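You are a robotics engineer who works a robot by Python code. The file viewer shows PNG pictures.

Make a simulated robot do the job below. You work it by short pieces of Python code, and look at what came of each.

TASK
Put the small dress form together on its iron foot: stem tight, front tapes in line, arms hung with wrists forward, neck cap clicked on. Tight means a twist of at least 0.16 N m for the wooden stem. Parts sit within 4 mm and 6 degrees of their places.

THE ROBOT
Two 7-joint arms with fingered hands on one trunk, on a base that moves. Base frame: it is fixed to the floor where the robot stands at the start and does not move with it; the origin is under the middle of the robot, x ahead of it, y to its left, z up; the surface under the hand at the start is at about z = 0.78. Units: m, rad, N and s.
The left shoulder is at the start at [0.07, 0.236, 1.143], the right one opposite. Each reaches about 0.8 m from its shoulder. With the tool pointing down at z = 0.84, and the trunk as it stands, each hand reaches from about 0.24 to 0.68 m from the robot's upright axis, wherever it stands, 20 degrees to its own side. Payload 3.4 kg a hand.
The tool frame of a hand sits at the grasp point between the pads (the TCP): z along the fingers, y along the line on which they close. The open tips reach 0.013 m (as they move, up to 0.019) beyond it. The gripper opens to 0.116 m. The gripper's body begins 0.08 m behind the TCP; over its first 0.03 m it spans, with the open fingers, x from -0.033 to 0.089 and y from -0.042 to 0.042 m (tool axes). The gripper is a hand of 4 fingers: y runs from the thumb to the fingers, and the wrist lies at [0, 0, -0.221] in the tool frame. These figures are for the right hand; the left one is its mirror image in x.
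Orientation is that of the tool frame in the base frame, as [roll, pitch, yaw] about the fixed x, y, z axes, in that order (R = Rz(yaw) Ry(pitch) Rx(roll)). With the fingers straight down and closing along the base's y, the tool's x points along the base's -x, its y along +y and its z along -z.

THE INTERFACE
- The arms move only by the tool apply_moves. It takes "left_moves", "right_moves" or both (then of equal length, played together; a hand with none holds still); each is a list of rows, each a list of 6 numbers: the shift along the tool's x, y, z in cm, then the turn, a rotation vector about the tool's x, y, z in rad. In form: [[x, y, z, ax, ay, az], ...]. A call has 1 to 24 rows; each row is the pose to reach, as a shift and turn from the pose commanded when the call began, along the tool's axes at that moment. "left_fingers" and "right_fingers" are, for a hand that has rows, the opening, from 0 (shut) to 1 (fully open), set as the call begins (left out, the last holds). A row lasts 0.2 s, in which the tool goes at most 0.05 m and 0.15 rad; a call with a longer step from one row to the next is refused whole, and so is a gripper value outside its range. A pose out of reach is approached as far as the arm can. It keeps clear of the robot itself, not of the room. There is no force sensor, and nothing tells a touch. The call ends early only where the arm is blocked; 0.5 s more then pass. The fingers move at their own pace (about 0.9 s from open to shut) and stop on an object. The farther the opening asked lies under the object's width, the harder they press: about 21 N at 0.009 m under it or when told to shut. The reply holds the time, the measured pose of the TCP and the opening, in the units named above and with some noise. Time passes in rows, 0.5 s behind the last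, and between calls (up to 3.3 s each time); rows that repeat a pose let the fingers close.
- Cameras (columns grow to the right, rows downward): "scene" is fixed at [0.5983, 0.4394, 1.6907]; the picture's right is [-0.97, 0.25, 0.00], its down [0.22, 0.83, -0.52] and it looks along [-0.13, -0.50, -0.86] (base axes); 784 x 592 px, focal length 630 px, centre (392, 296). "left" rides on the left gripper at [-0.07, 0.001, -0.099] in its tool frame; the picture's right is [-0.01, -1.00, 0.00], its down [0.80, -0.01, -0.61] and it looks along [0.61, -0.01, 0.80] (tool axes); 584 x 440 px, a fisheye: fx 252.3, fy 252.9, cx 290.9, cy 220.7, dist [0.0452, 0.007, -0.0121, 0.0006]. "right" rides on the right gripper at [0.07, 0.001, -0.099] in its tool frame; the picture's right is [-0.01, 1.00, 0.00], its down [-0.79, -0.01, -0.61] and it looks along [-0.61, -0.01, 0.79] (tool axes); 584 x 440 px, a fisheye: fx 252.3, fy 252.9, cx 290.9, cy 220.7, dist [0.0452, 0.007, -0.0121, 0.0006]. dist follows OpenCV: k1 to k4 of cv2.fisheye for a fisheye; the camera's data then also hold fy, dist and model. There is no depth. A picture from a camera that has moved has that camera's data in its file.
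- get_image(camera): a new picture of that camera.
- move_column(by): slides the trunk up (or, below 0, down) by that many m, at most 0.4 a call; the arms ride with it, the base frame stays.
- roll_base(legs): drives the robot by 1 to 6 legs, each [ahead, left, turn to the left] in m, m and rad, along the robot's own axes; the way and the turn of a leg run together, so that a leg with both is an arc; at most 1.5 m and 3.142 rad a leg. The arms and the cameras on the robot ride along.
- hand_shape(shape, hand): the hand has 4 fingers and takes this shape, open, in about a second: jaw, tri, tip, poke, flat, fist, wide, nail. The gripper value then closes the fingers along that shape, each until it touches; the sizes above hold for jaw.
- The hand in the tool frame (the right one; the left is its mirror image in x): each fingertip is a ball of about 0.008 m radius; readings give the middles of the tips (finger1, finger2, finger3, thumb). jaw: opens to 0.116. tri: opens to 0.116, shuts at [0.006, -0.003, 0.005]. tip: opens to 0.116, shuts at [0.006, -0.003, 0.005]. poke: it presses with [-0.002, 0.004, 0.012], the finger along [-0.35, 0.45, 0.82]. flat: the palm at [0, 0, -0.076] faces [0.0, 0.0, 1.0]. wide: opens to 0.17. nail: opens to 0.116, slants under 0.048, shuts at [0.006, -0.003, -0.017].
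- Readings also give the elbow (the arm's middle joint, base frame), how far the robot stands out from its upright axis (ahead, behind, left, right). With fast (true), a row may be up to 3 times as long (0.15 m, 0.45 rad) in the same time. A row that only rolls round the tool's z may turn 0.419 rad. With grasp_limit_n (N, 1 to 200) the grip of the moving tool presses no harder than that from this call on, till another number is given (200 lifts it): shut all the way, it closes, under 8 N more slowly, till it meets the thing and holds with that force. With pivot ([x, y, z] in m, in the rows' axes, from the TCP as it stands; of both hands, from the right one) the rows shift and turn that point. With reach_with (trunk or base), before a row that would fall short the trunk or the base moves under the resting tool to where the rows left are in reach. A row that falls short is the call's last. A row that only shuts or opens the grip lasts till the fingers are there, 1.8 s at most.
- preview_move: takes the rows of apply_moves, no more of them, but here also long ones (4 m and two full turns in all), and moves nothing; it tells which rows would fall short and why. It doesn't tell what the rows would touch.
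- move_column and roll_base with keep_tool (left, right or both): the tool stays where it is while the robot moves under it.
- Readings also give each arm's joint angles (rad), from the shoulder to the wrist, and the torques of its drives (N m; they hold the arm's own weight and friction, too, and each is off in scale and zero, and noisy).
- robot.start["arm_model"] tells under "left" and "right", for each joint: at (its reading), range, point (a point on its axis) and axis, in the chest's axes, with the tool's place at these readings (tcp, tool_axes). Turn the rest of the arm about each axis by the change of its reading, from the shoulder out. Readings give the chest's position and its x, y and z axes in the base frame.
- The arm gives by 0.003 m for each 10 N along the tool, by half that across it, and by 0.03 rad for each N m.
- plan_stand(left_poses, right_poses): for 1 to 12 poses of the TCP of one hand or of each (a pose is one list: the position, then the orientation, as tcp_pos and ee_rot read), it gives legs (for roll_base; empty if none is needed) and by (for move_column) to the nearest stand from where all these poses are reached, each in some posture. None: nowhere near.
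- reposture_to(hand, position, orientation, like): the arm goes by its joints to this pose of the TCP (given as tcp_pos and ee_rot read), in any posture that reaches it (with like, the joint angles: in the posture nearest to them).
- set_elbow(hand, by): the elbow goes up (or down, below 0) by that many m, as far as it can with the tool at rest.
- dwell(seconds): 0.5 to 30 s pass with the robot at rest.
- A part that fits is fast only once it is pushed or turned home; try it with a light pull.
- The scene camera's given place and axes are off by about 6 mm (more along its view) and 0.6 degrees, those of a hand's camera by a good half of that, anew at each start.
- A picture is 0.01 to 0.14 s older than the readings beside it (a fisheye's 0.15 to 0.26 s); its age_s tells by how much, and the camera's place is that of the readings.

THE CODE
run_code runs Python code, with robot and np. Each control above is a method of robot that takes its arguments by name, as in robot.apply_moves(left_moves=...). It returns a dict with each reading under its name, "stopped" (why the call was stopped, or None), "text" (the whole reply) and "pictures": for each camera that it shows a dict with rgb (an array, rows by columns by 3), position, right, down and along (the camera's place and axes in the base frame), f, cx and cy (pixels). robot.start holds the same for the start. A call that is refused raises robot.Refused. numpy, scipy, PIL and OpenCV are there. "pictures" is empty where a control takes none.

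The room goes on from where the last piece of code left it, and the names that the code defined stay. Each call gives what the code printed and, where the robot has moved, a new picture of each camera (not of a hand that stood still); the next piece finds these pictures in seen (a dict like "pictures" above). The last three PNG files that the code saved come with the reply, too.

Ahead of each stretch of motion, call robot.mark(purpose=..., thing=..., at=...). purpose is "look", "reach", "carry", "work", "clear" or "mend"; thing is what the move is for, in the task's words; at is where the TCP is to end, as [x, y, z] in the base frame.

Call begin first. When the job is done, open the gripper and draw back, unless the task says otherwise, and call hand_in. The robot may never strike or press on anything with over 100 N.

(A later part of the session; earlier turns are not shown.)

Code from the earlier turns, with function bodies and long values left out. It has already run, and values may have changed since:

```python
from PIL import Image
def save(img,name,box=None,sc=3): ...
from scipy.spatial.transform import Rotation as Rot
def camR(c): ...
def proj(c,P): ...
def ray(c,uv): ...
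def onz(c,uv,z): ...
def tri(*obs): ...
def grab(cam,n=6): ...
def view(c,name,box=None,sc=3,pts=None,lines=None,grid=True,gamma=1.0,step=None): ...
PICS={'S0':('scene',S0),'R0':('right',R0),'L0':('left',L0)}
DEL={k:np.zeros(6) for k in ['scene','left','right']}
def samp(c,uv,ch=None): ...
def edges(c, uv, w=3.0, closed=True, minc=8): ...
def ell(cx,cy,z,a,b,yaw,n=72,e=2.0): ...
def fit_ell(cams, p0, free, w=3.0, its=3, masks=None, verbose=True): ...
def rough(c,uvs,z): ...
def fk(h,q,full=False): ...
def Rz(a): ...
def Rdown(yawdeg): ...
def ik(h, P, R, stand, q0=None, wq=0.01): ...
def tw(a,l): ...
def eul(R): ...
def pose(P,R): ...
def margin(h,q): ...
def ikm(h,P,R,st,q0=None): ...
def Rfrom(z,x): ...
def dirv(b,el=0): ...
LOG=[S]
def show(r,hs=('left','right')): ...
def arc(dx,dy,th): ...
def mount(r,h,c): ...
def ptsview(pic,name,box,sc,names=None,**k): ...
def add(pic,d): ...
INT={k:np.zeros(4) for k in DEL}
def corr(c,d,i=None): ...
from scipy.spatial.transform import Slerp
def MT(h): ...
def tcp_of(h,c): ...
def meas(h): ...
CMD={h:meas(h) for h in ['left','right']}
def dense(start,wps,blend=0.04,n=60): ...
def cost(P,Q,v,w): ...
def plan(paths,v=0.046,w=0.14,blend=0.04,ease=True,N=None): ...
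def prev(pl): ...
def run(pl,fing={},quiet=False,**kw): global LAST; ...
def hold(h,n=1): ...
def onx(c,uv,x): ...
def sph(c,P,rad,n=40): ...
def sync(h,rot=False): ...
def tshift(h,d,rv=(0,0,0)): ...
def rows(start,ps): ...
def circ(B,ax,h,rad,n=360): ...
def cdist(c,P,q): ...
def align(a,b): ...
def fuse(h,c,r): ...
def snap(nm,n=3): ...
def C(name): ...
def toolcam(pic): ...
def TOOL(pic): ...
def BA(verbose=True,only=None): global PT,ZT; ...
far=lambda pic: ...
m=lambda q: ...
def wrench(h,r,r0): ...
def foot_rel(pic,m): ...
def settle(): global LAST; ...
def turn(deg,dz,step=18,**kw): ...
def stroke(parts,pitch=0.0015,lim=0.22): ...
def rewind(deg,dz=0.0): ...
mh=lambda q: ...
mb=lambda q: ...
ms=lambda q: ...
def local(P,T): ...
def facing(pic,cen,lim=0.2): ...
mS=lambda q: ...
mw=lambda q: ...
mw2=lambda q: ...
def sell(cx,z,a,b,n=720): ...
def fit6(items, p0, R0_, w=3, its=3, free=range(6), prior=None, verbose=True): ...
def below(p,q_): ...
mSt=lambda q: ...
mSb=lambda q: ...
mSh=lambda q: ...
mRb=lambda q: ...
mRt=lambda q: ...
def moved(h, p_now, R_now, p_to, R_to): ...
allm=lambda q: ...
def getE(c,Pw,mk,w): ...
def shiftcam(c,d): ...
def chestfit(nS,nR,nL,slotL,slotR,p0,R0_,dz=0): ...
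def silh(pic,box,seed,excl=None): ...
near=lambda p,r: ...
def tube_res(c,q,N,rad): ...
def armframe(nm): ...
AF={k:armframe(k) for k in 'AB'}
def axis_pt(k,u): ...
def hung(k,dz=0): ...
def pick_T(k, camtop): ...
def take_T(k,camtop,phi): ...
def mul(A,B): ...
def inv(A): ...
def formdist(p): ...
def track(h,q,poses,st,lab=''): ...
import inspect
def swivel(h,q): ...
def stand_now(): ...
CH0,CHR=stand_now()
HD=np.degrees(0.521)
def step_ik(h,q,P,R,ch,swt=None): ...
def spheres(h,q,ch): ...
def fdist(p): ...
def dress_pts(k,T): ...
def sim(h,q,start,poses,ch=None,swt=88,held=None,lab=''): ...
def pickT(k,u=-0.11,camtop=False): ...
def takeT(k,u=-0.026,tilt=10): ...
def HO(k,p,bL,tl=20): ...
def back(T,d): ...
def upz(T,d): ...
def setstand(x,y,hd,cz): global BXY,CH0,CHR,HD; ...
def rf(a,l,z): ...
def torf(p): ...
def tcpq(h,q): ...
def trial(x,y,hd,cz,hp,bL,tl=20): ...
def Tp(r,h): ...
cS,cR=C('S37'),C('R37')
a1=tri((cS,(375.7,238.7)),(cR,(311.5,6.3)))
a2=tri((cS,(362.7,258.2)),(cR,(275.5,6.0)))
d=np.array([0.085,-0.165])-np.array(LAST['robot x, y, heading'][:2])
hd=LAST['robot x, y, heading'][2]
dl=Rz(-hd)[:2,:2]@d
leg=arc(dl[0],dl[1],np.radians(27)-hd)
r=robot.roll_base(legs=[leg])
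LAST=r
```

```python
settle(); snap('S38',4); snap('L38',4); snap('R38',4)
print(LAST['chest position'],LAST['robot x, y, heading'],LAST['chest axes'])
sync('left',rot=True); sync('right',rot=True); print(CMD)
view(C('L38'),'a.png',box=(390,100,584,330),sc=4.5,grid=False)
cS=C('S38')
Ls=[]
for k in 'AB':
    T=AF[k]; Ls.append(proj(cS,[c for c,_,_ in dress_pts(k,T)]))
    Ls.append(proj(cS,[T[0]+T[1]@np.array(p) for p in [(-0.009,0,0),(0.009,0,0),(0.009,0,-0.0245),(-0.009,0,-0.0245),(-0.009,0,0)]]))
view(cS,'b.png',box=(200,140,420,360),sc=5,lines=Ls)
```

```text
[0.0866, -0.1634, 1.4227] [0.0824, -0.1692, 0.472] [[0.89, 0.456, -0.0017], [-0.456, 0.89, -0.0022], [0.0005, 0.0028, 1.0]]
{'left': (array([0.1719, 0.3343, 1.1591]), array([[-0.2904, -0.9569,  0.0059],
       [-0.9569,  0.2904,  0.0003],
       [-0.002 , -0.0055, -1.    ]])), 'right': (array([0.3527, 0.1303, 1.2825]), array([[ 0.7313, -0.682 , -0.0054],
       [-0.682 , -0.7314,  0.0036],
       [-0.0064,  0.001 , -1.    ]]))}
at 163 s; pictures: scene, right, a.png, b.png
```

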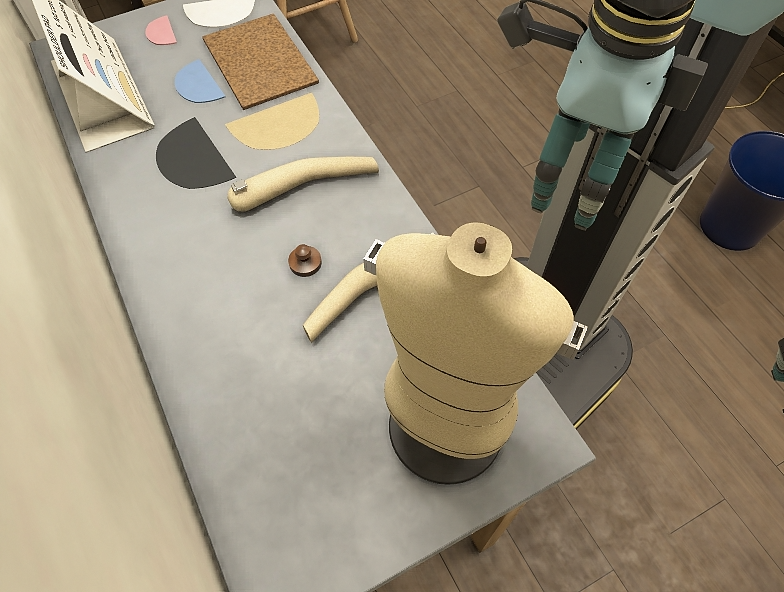

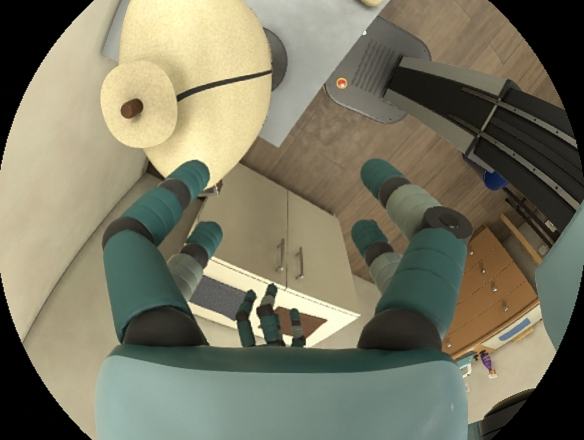

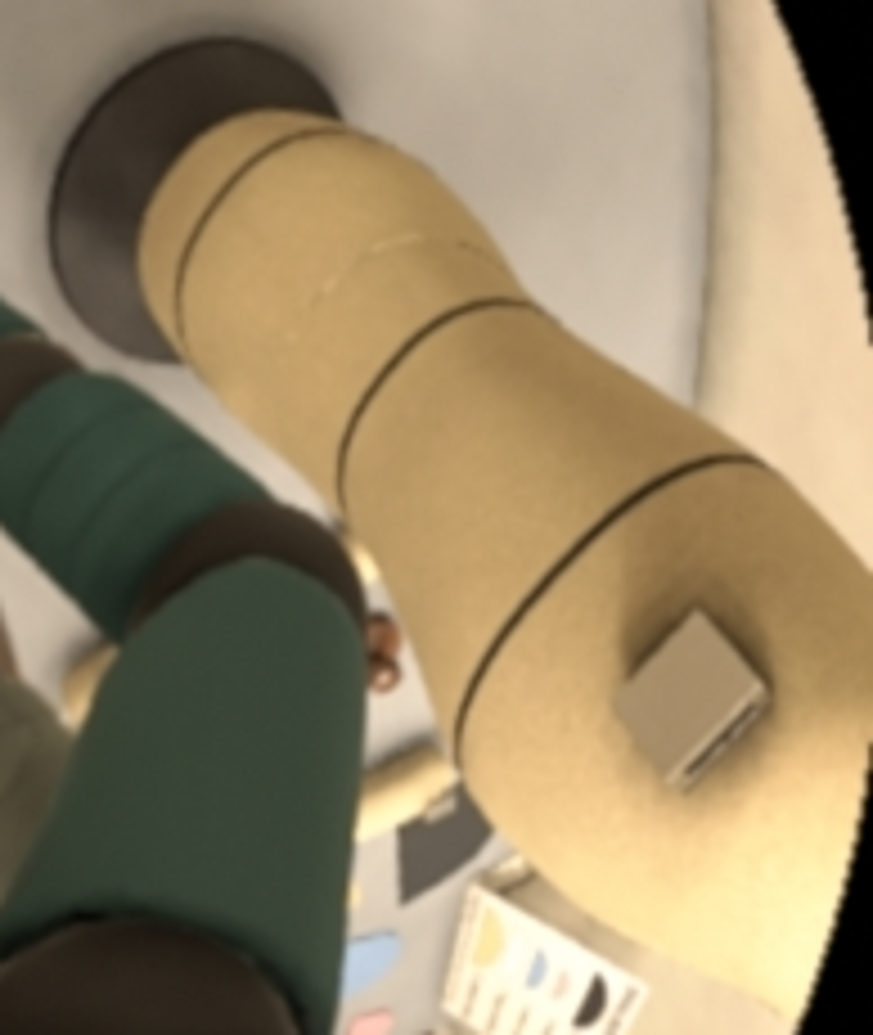

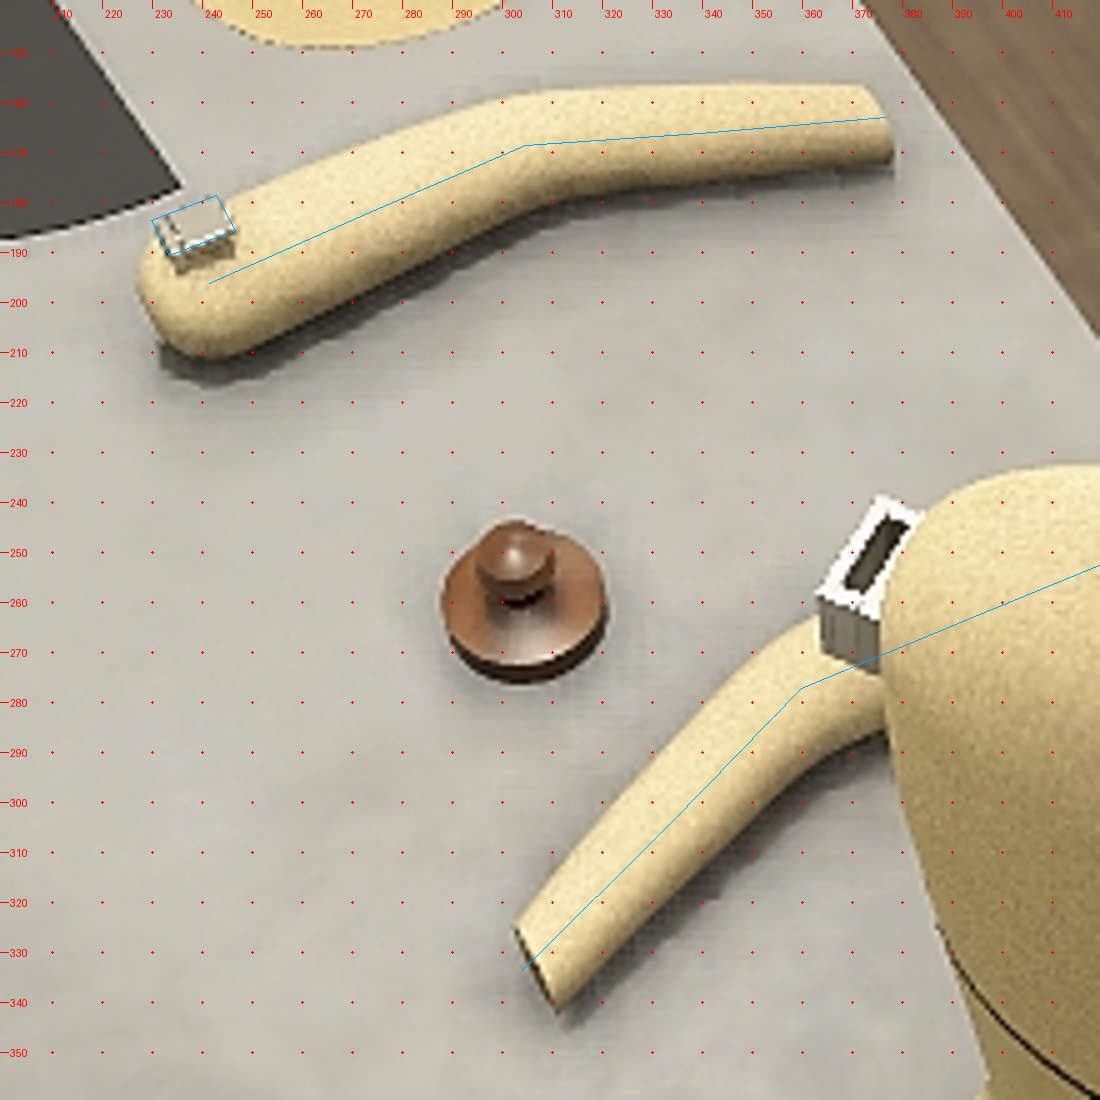

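```python
print('pin in R38',proj(C('R38'),[0.448,0.1582,1.254]),' S38',proj(cS,[0.448,0.1582,1.254]))
view(C('R38'),'a.png',box=(90,50,200,160),sc=7)
def usestand():
    global CH0,CHR,HD,BXY
    CH0=np.array(LAST['chest position']); CHR=np.array(LAST['chest axes']).T
    HD=np.degrees(LAST['robot x, y, heading'][2]); BXY=np.r_[LAST['robot x, y, heading'][:2],0]
def qnow(h): return np.array(LAST[h+'_joint angles'])
usestand()
TpB=pickT('B'); GB=mul(AF['B'],TpB); print(GB)
def slerpR(Ra,Rb,s): return Slerp([0,1],Rot.from_matrix([Ra,Rb]))(s).as_matrix()
wp=[('via',(np.array([0.41,-0.09,1.22]),slerpR(CMD['right'][1],GB[1],0.4))),('above',upz(GB,0.075))]
sim('right',qnow('right'),CMD['right'],wp+[('pick',GB)])
pl=plan({'right':[p for _,p in wp]}); print(len(pl['right'])); r=prev(pl)
```

```text
pin in R38 [[129.1193 113.0854]]  S38 [[482.2287 240.7289]]
(array([ 0.5813, -0.3688,  0.8031]), array([[-0.9631, -0.2681,  0.0243],
       [-0.268 ,  0.9634,  0.0057],
       [-0.025 , -0.001 , -0.9997]]))
   r via       err 0.000 0.00 marg 0.24 j4 form 0.033 tip wall 0.32  q [ 1.55  0.69 -1.49  2.28 -1.55  1.62  2.09] sw -88
   r above     err 0.000 0.00 marg 0.16 j4 form 0.165 tip wall 0.29  q [ 0.06  1.05 -0.69  1.52 -2.17  0.99  2.11] sw -89
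   r pick      err 0.000 0.00 marg 0.66 j5 form 0.382 fing wall 0.29  q [ 0.16  0.84 -0.79  1.16 -2.2   0.86  1.97] sw -86
18
18 rows; every row is in reach
right fingertips at the last pose, as now bent (base frame): [[0.552, -0.334, 0.873], [0.589, -0.324, 0.874], [0.612, -0.409, 0.875], [0.575, -0.419, 0.874]]
at 163 s; pictures: scene, a.png
```

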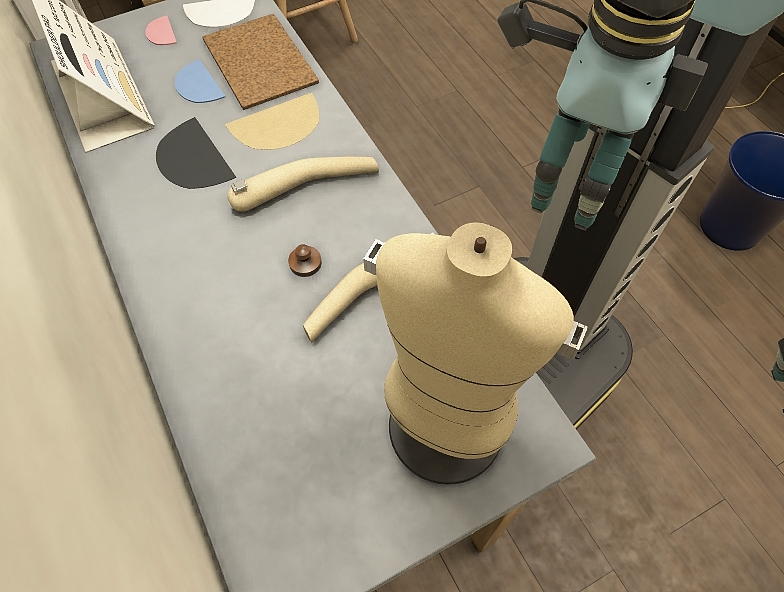

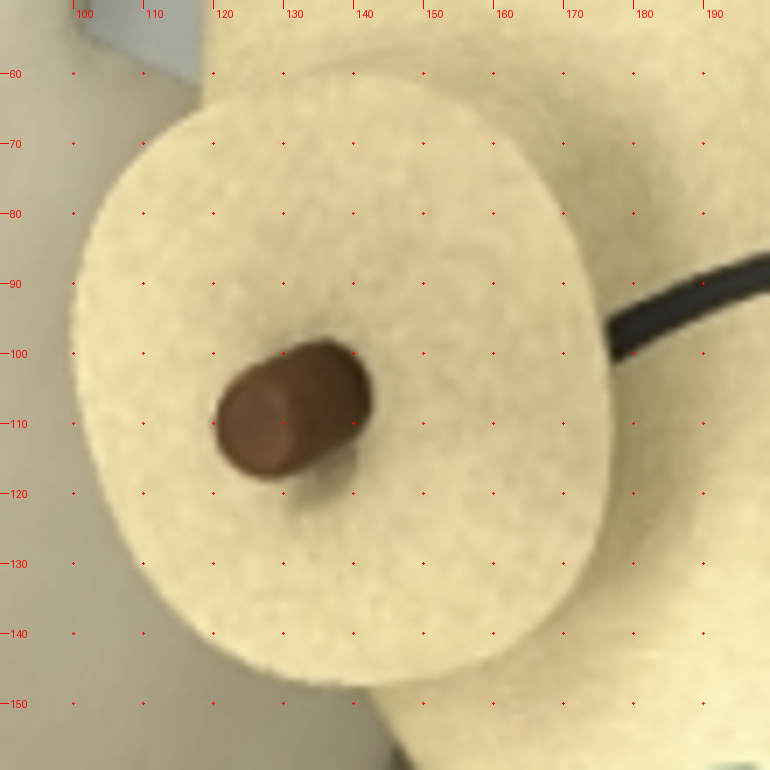

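```python
robot.mark(purpose='reach',thing="the form's right arm",at=GB[0].tolist())
run(pl,{'right':0.68}); settle(); snap('R39',4); snap('S39',3)
c=C('R39'); T=AF['B']
Ls=[proj(c,[p for p,_,_ in dress_pts('B',T)]),proj(c,[T[0]+T[1]@np.array(p) for p in [(-0.009,0,0),(0.009,0,0),(0.009,0,-0.0245),(-0.009,0,-0.0245),(-0.009,0,0)]])]
view(c,'a.png',box=(150,0,450,300),sc=3.5,lines=Ls)
```

```text
t 167.5 stopped None base [0.0824, -0.1692, 0.472] chest [0.0878, -0.167, 1.4238]
right p [ 0.5835 -0.3732  0.8799] rot [-3.135  0.025 -2.871] w 0.077 
   q [ 1.061  1.162 -2.039  1.532 -1.885  0.63   2.365] 
   tau [ 6.24  4.33  4.    0.   -0.04 -0.16 -0.01] elbow [0.463, -0.5085, 1.3489]
    right meas [ 0.5818 -0.3723  0.8779] err mm [ 0.5  -3.53 -0.23] rot err [-0.0069 -0.0009  0.0009]
at 168 s; pictures: scene, right, a.png
```

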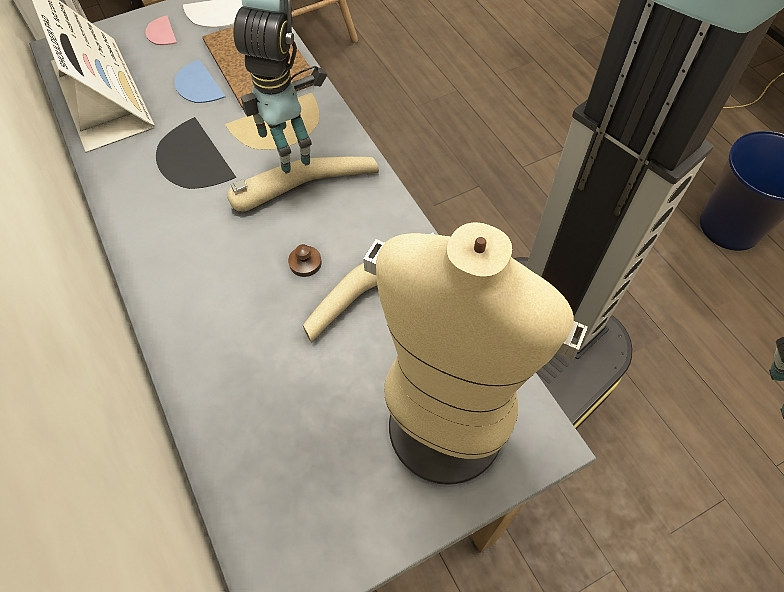

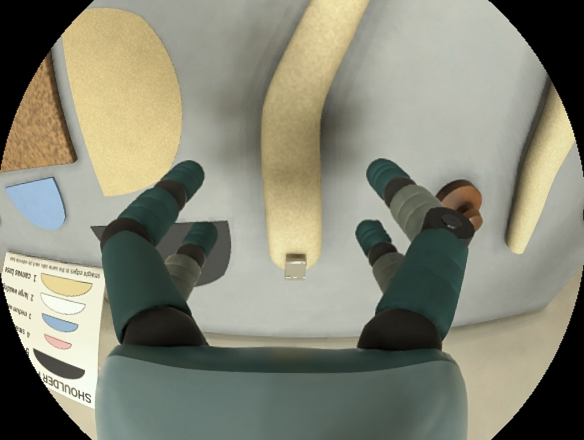

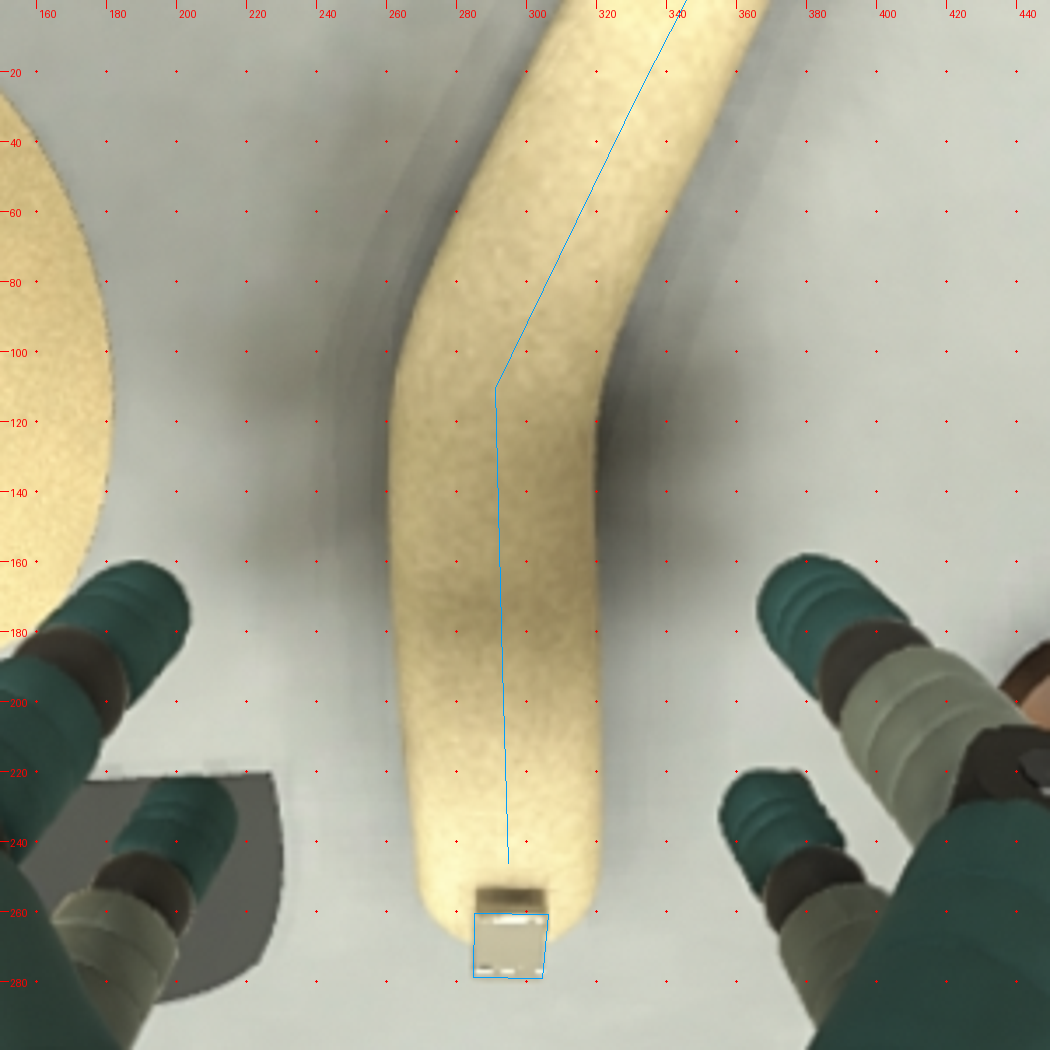

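```python
P=GB[0]+GB[1][:,1]*0.0022+np.array([0,0,-0.0005])
run(plan({'right':[(P,GB[1])]},v=0.035),quiet=True)
r0=LAST
run(hold('right',1),{'right':0.0}); settle(); snap('R40',4); snap('S40',3)
print(LAST['right_fingertips'],LAST['right_width'])
c=C('R40'); T=AF['B']
Ls=[proj(c,[p for p,_,_ in dress_pts('B',T)]),proj(c,[T[0]+T[1]@np.array(p) for p in [(-0.009,0,0),(0.009,0,0),(0.009,0,-0.0245),(-0.009,0,-0.0245),(-0.009,0,0)]])]
view(c,'a.png',box=(150,80,450,380),sc=3.5,lines=Ls)
view(C('S40'),'b.png',box=(200,110,420,240),sc=5)
```

```text
t 171.1 stopped None base [0.0824, -0.1692, 0.472] chest [0.0879, -0.1668, 1.4238]
right p [ 0.5802 -0.3701  0.8043] rot [-3.135  0.025 -2.873] w 0.039 
   q [ 0.869  0.927 -2.014  1.192 -1.758  0.478  2.267] 
   tau [ 7.06  5.    3.37  0.2   0.18 -0.17 -0.11] elbow [0.4684, -0.4649, 1.2962]
    right meas [ 0.5799 -0.3702  0.8025] err mm [-0.83 -3.55 -0.1 ] rot err [-0.0059 -0.0025 -0.0006]
[[0.0187, 0.027, 0.0038], [-0.0185, 0.0285, 0.005], [-0.0189, -0.0258, 0.0038], [0.0189, -0.0246, 0.0037]] 0.039
at 172 s; pictures: scene, right, a.png, b.png
```

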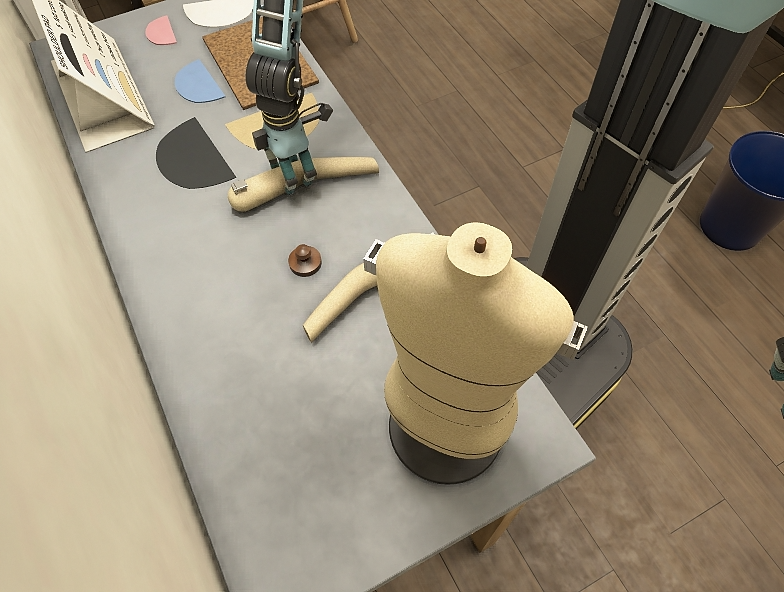

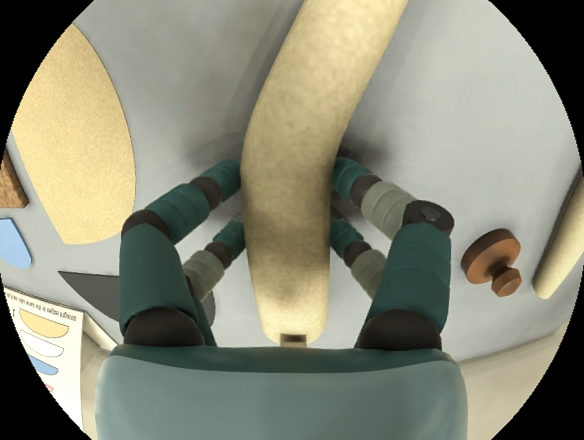

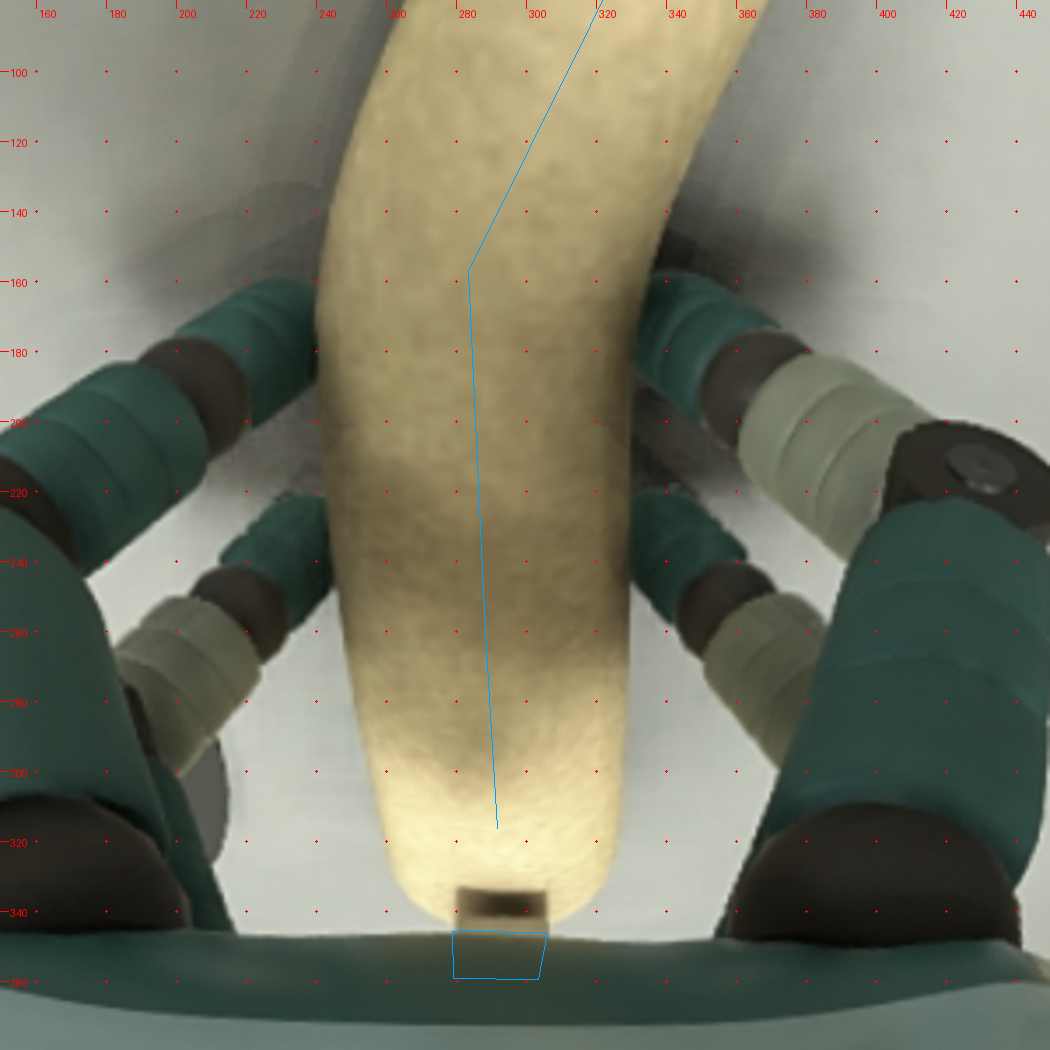

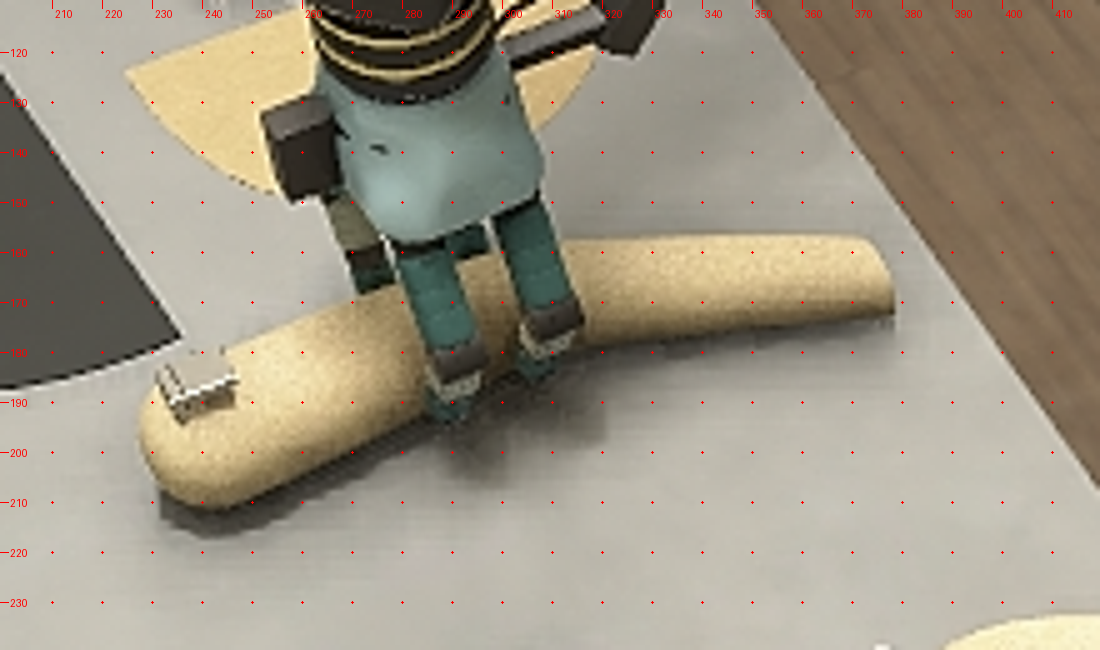

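```python
TB_R=mul(inv(AF['B']),TOOL('R40')); print(TB_R, TpB)
robot.mark(purpose='carry',thing="the form's right arm",at=[0.52,-0.14,1.12])
run(plan({'right':[upz(CMD['right'],0.05)]},v=0.03)); settle(); snap('R41',2)
print(LAST['right_fingertips'])
a=PICS['R41']['rgb'].astype(float); b=PICS['R40']['rgb'].astype(float)
Image.fromarray(np.clip(np.hstack([b[60:380,190:400],a[60:380,190:400]]),0,255).astype(np.uint8)).resize((1260,960)).save('a.png')
usestand()
HfB=HO('B',rf(0.44,-0.11,1.22),HD+85,28); TtB=takeT('B'); TkB=mul(HfB,TtB)
wr_=[('hand',mul(HfB,TB_R))]
sim('right',qnow('right'),CMD['right'],wr_,held=('B',TB_R),swt=100)
pre=back(TkB,0.085)
wl_=[('via',(rf(0.36,0.17,1.31),slerpR(CMD['left'][1],pre[1],0.5))),('pre',pre)]
for sw in (70,90): sim('left',qnow('left'),CMD['left'],wl_+[('take',TkB)],swt=sw)
pl=plan({'right':[p for _,p in wr_],'left':[p for _,p in wl_]}); print(len(pl['right'])); r=prev(pl)
```

```text
(array([-0.0067, -0.0286, -0.1116]), array([[-0.0384,  0.9992, -0.0059],
       [-0.0003, -0.0059, -1.    ],
       [-0.9993, -0.0383,  0.0005]])) (array([-0.0058, -0.029 , -0.11  ]), array([[-0.04  ,  0.9992,  0.    ],
       [ 0.    ,  0.    , -1.    ],
       [-0.9992, -0.04  ,  0.    ]]))
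t 172.5 stopped None base [0.0824, -0.1692, 0.472] chest [0.0869, -0.166, 1.4242]
right p [ 0.5812 -0.3706  0.8534] rot [-3.131  0.027 -2.869] w 0.039 
   q [ 1.019  1.084 -2.063  1.443 -1.873  0.569  2.381] 
   tau [ 7.2   4.97  4.37  0.2   0.15 -0.17 -0.01] elbow [0.469, -0.4967, 1.3335]
    right meas [ 0.5792 -0.3698  0.8526] err mm [-1.53 -3.17  0.  ] rot err [-0.0066 -0.0026  0.0001]
[[0.0187, 0.027, 0.0038], [-0.0185, 0.0285, 0.005], [-0.0189, -0.0258, 0.0038], [0.0189, -0.0246, 0.0037]]
Traceback (most recent call last):
  File "code91", line 6, in <module>
    a=PICS['R41']['rgb'].astype(float); b=PICS['R40']['rgb'].astype(float)
      ~~~~~~~~~~~^^^^^^^
TypeError: tuple indices must be integers or slices, not str
at 173 s; pictures: scene, right
```

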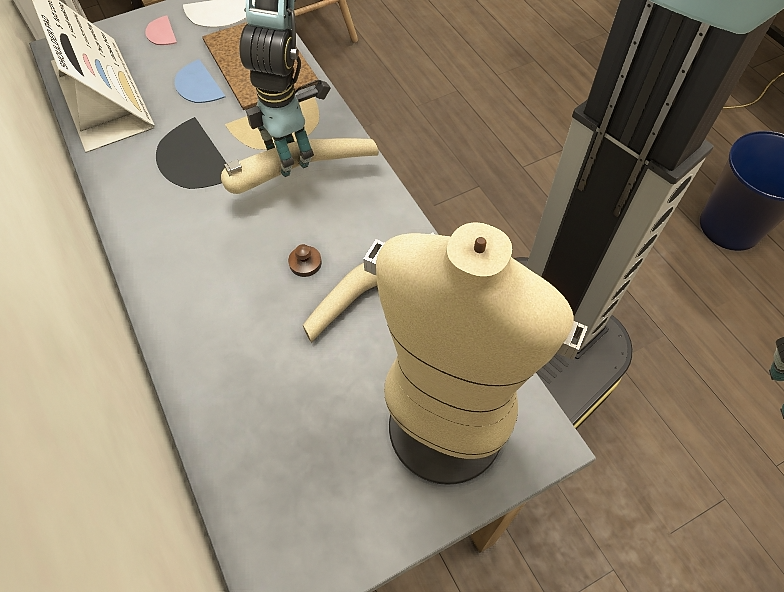

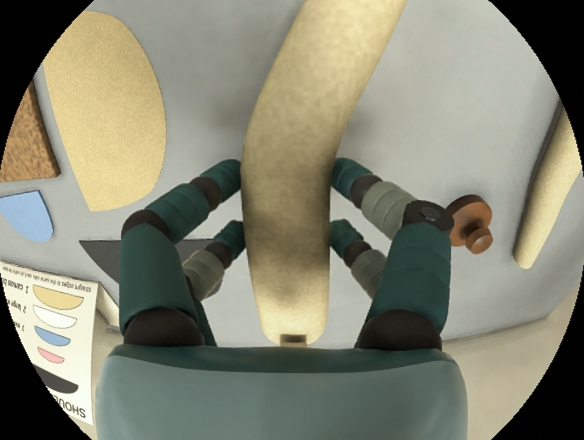

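```python
usestand()
HfB=HO('B',rf(0.44,-0.11,1.22),HD+85,28); TtB=takeT('B'); TkB=mul(HfB,TtB)
wr_=[('hand',mul(HfB,TB_R))]
sim('right',qnow('right'),CMD['right'],wr_,held=('B',TB_R),swt=100)
pre=back(TkB,0.085)
wl_=[('via',(rf(0.36,0.17,1.31),slerpR(CMD['left'][1],pre[1],0.5))),('pre',pre)]
for sw in (70,90): sim('left',qnow('left'),CMD['left'],wl_+[('take',TkB)],swt=sw)
pl=plan({'right':[p for _,p in wr_],'left':[p for _,p in wl_]}); print(len(pl['right'])); r=prev(pl)
print(HfB,TkB,pre)
for P,R in pl['left']: print(torf(P).round(3), round(fdist(P),3))
```

```text
r hand      err 0.000 0.00 marg 0.62 j3 form 0.149 tip wall 0.23 dress form 0.110 ahead 0.20 low 0.837 q [ 0.97  1.14 -1.51  1.7  -0.6   0.75 -0.17] sw -96
   l via       err 0.000 0.00 marg 0.02 j4 form 0.090 tip wall 0.41  q [ 2.3   1.33 -1.96  2.42 -1.24  1.25 -0.88] sw 95
   l pre       err 0.000 0.00 marg 0.11 j4 form 0.024 tip wall 0.30  q [ 1.23  0.52 -1.17  1.76 -1.51  1.26 -2.09] sw 69
   l take      err 0.000 0.00 marg 0.77 j4 form 0.055 fore wall 0.29  q [ 1.17  0.38 -1.3   1.65 -1.63  1.11 -2.09] sw 69
   l via       err 0.000 0.00 marg 0.02 j4 form 0.090 tip wall 0.41  q [ 1.76  1.35 -1.41  2.42 -1.31  1.36 -0.85] sw 87
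   l pre       err 0.000 0.00 marg 0.11 j4 form 0.024 tip wall 0.30  q [ 1.55  0.58 -1.55  1.76 -1.25  1.01 -2.14] sw 89
   l take      err 0.000 0.00 marg 0.77 j4 form 0.064 fore wall 0.29  q [ 1.46  0.4  -1.65  1.65 -1.36  0.86 -2.11] sw 90
20
20 rows; every row is in reach
left fingertips at the last pose, as now bent (base frame): [[0.541, -0.007, 1.258], [0.531, 0.021, 1.235], [0.462, -0.007, 1.235], [0.474, -0.035, 1.258]]
right fingertips at the last pose, as now bent (base frame): [[0.519, -0.107, 1.088], [0.509, -0.091, 1.121], [0.561, -0.07, 1.124], [0.567, -0.087, 1.09]]
(array([ 0.5243, -0.0671,  1.22  ]), array([[-0.9269,  0.3314, -0.1762],
       [-0.3753, -0.8184,  0.4352],
       [ 0.    ,  0.4695,  0.8829]])) (array([ 0.5194, -0.0528,  1.1825]), array([[-0.2958,  0.9269,  0.2311],
       [ 0.7304,  0.3753, -0.5707],
       [-0.6157, -0.    , -0.788 ]])) (array([ 0.4997, -0.0043,  1.2495]), array([[-0.2958,  0.9269,  0.2311],
       [ 0.7304,  0.3753, -0.5707],
       [-0.6157, -0.    , -0.788 ]]))
[0.312 0.394 1.168] 0.217
[0.317 0.368 1.184] 0.195
[0.323 0.343 1.2  ] 0.175
[0.328 0.317 1.217] 0.158
[0.334 0.292 1.233] 0.145
[0.339 0.266 1.249] 0.136
[0.345 0.241 1.265] 0.132
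[0.35  0.215 1.281] 0.131
[0.356 0.19  1.296] 0.119
[0.363 0.164 1.303] 0.108
[0.371 0.142 1.302] 0.096
[0.381 0.119 1.296] 0.084
[0.39  0.096 1.289] 0.077
[0.399 0.074 1.283] 0.075
[0.409 0.051 1.276] 0.079
[0.418 0.028 1.27 ] 0.089
[0.427 0.005 1.263] 0.103
[ 0.436 -0.018  1.257] 0.111
[ 0.443 -0.035  1.252] 0.118
[ 0.447 -0.043  1.249] 0.121
at 173 s; pictures: scene
```

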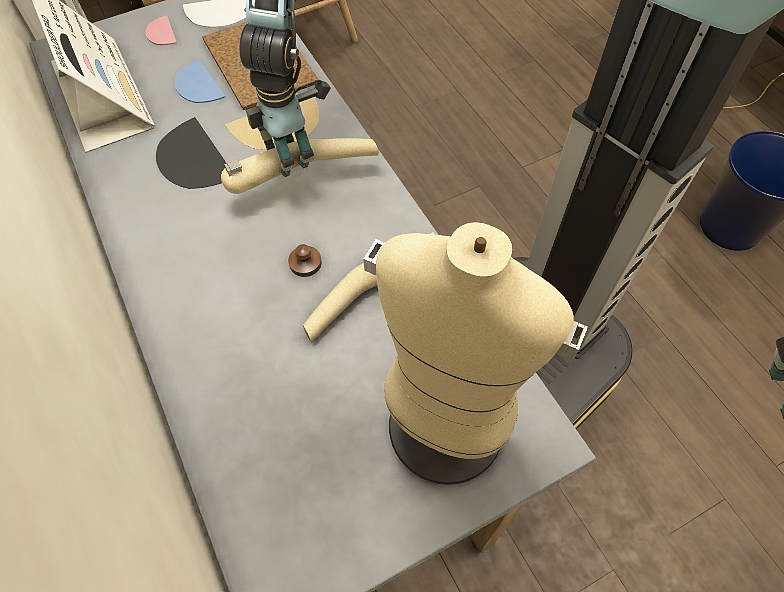

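```python
HfB=HO('B',rf(0.44,-0.11,1.24),HD+85,28); TkB=mul(HfB,TtB); pre=back(TkB,0.08)
wr_=[('hand',mul(HfB,TB_R))]
wl_=[('via',(rf(0.37,0.15,1.335),slerpR(CMD['left'][1],pre[1],0.55))),('pre',pre)]
sim('left',qnow('left'),CMD['left'],wl_+[('take',TkB)],swt=80)
pl=plan({'right':[p for _,p in wr_],'left':[p for _,p in wl_]}); r=prev(pl)
assert 'every row is in reach' in r['text']
robot.mark(purpose='carry',thing="the form's right arm",at=mul(HfB,TB_R)[0].tolist())
run(pl,{'left':0.72}); settle(); snap('L42',4); snap('R42',4); snap('S42',4)
HOOK=[(-0.009,0,0),(0.009,0,0),(0.009,0,-0.0245),(-0.009,0,-0.0245),(-0.009,0,0)]
def armlines(c,k,T):
    pts=dress_pts(k,T)
    return [proj(c,[p for p,_,_ in pts]),proj(c,[T[0]+T[1]@np.array(p) for p in HOOK]),sph(c,pts[0][0],0.0245)]
Tn=mul(TOOL('R42'),inv(TB_R)); print(Tn)
view(C('L42'),'a.png',box=(170,20,410,260),sc=4,lines=armlines(C('L42'),'B',Tn))
u=proj(C('S42'),Tn[0])[0].round().astype(int)
view(C('S42'),'b.png',box=(u[0]-100,u[1]-90,u[0]+100,u[1]+90),sc=5,lines=armlines(C('S42'),'B',Tn))
```

```text
l via       err 0.000 0.00 marg 0.04 j4 form 0.092 tip wall 0.40  q [ 2.11  1.26 -1.71  2.35 -1.19  1.28 -0.97] sw 93
   l pre       err 0.000 0.00 marg 0.18 j4 form 0.039 tip wall 0.30  q [ 1.41  0.55 -1.34  1.75 -1.36  1.15 -2.09] sw 79
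   l take      err 0.000 0.00 marg 0.78 j4 form 0.076 fore wall 0.29  q [ 1.34  0.4  -1.45  1.66 -1.48  1.02 -2.07] sw 80
20 rows; every row is in reach
left fingertips at the last pose, as now bent (base frame): [[0.543, -0.01, 1.274], [0.532, 0.018, 1.251], [0.464, -0.01, 1.251], [0.475, -0.038, 1.274]]
right fingertips at the last pose, as now bent (base frame): [[0.519, -0.107, 1.108], [0.509, -0.091, 1.141], [0.561, -0.07, 1.144], [0.567, -0.087, 1.11]]
t 177.6 stopped None base [0.0824, -0.1692, 0.472] chest [0.0902, -0.1667, 1.4246]
right p [ 0.5411 -0.0916  1.1283] rot [-3.068  1.083 -1.11 ] w 0.039 
   q [ 1.061  1.189 -1.562  1.775 -0.585  0.742 -0.131] 
   tau [ 7.44  3.09  6.64  1.52  0.81 -0.15 -0.06] elbow [0.466, -0.5101, 1.3606]
left p [ 0.5016 -0.0103  1.2641] rot [-3.14   0.655  1.962] w 0.0813 
   q [ 1.438  0.559 -1.37   1.78  -1.356  1.131 -2.066] 
   tau [10.96  0.85  5.64  0.43  0.05 -0.48 -0.05] elbow [0.2046, 0.2964, 1.3986]
    right meas [ 0.5421 -0.0931  1.1288] err mm [ 1.33 -3.36  0.8 ] rot err [ 0.0009 -0.0003 -0.0023]
    left meas [ 0.4993 -0.0096  1.2636] err mm [-1.55 -2.46 -1.95] rot err [0.0063 0.0033 0.0028]
(array([ 0.5258, -0.0697,  1.2403]), array([[-0.9277,  0.3306, -0.1736],
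       [-0.3734, -0.8191,  0.4355],
       [ 0.0018,  0.4688,  0.8833]]))
at 178 s; pictures: scene, right, left, a.png, b.png
```

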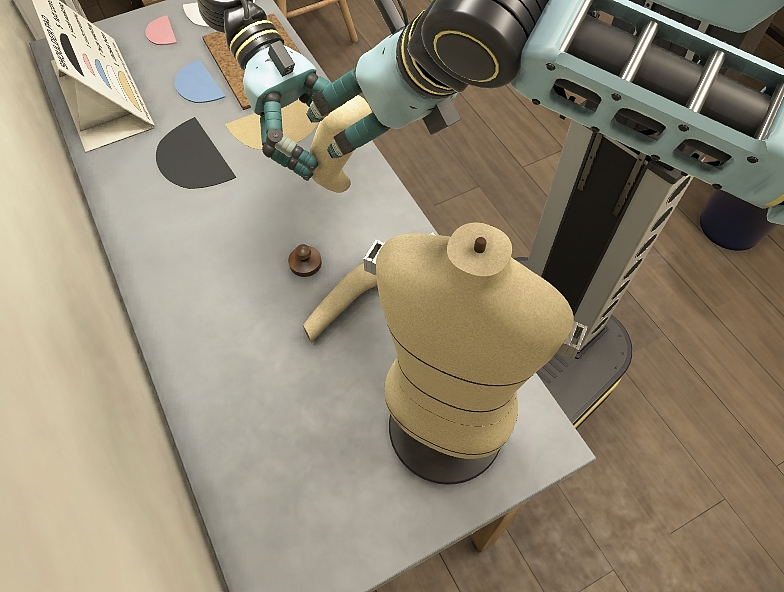

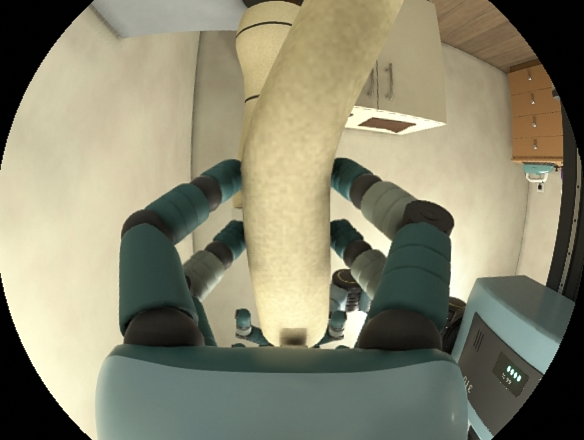

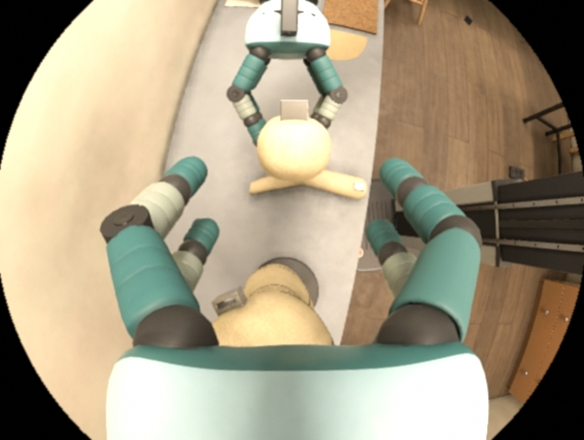

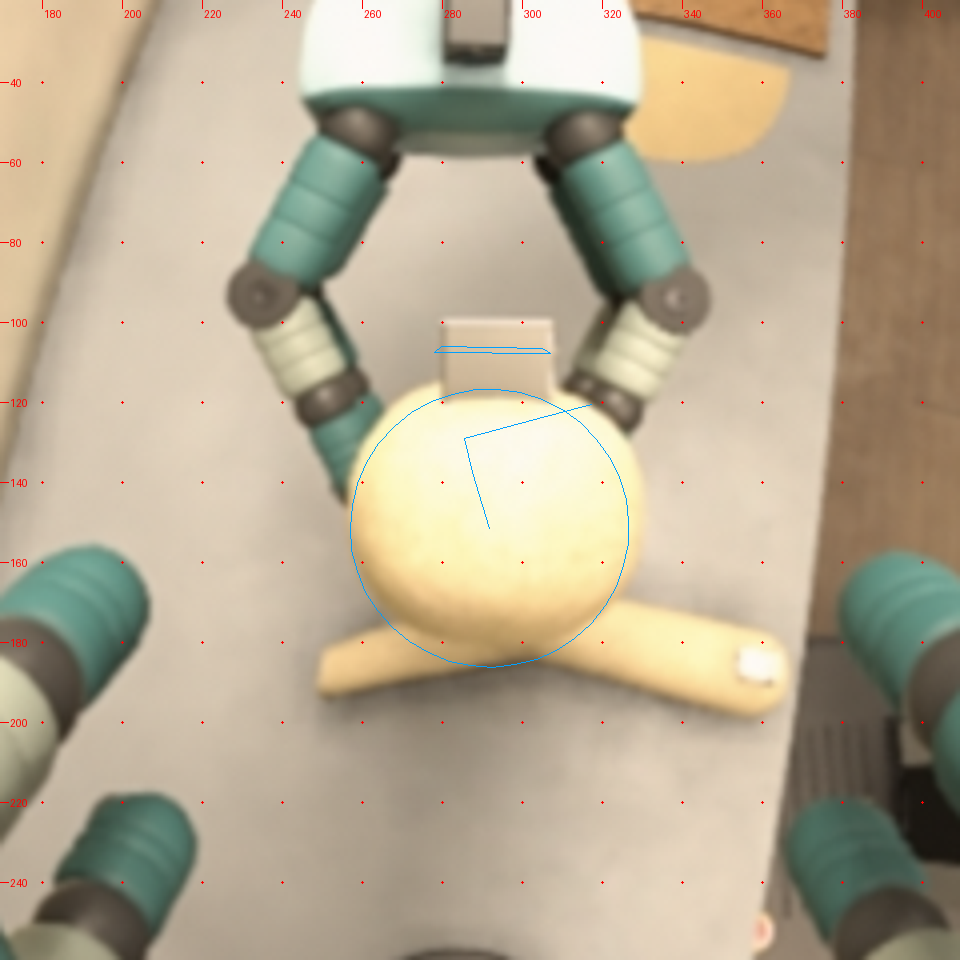

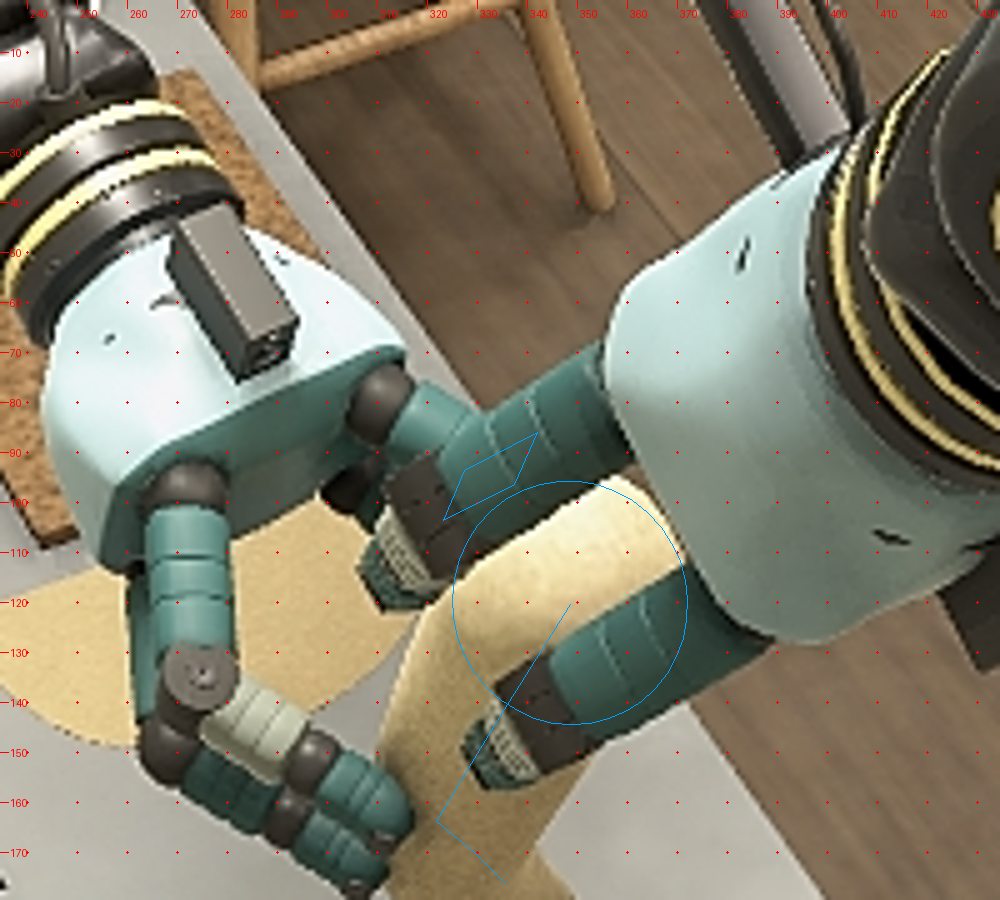

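```python
c=C('L42'); bp=dress_pts('B',Tn)[0][0]
o,d=ray(c,(292,148.3)); bc=o+d*np.linalg.norm(bp-o); print('ball corr',bc-bp, Tn[1].T@(bc-bp))
Tn2=(Tn[0]+bc-bp,Tn[1])
Tk=mul(Tn2,TtB); TL=TOOL('L42')
def cmd_for(h,Tnow,Tto):
    P,R=CMD[h]; dR=Tto[1]@Tnow[1].T
    return P+(Tto[0]-Tnow[0]), dR@R
tg=cmd_for('left',TL,Tk); print(CMD['left'][1].T@(tg[0]-CMD['left'][0]))
pl=plan({'left':[tg]},v=0.03); r=prev(pl)
assert 'every row is in reach' in r['text']
robot.mark(purpose='reach',thing="the form's right arm",at=Tk[0].tolist())
run(pl); settle(); snap('L43',3); snap('R43',3); snap('S43',3)
view(C('L43'),'a.png',box=(170,60,410,300),sc=4,lines=armlines(C('L43'),'B',Tn2))
view(C('S43'),'b.png',box=(230,30,430,210),sc=5)
```

```text
ball corr [ 0.0008 -0.0021  0.0007] [ 0.      0.0023 -0.0005]
[-0.0029  0.002   0.0801]
3 rows; every row is in reach
left fingertips at the last pose, as now bent (base frame): [[0.576, -0.052, 1.213], [0.564, -0.025, 1.189], [0.472, -0.063, 1.189], [0.484, -0.089, 1.213]]
t 180.3 stopped None base [0.0824, -0.1692, 0.472] chest [0.0905, -0.1668, 1.4243]
left p [ 0.5242 -0.0538  1.2026] rot [-3.135  0.666  1.962] w 0.0813 
   q [ 1.365  0.405 -1.475  1.667 -1.459  0.998 -2.061] 
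   tau [11.88 -0.28  5.62  0.51  0.07 -0.41 -0.04] elbow [0.2356, 0.2629, 1.3738]
    left meas [ 0.5215 -0.0532  1.2006] err mm [-0.65  1.   -3.54] rot err [-0.      0.0002  0.0057]
at 181 s; pictures: scene, left, a.png, b.png
```

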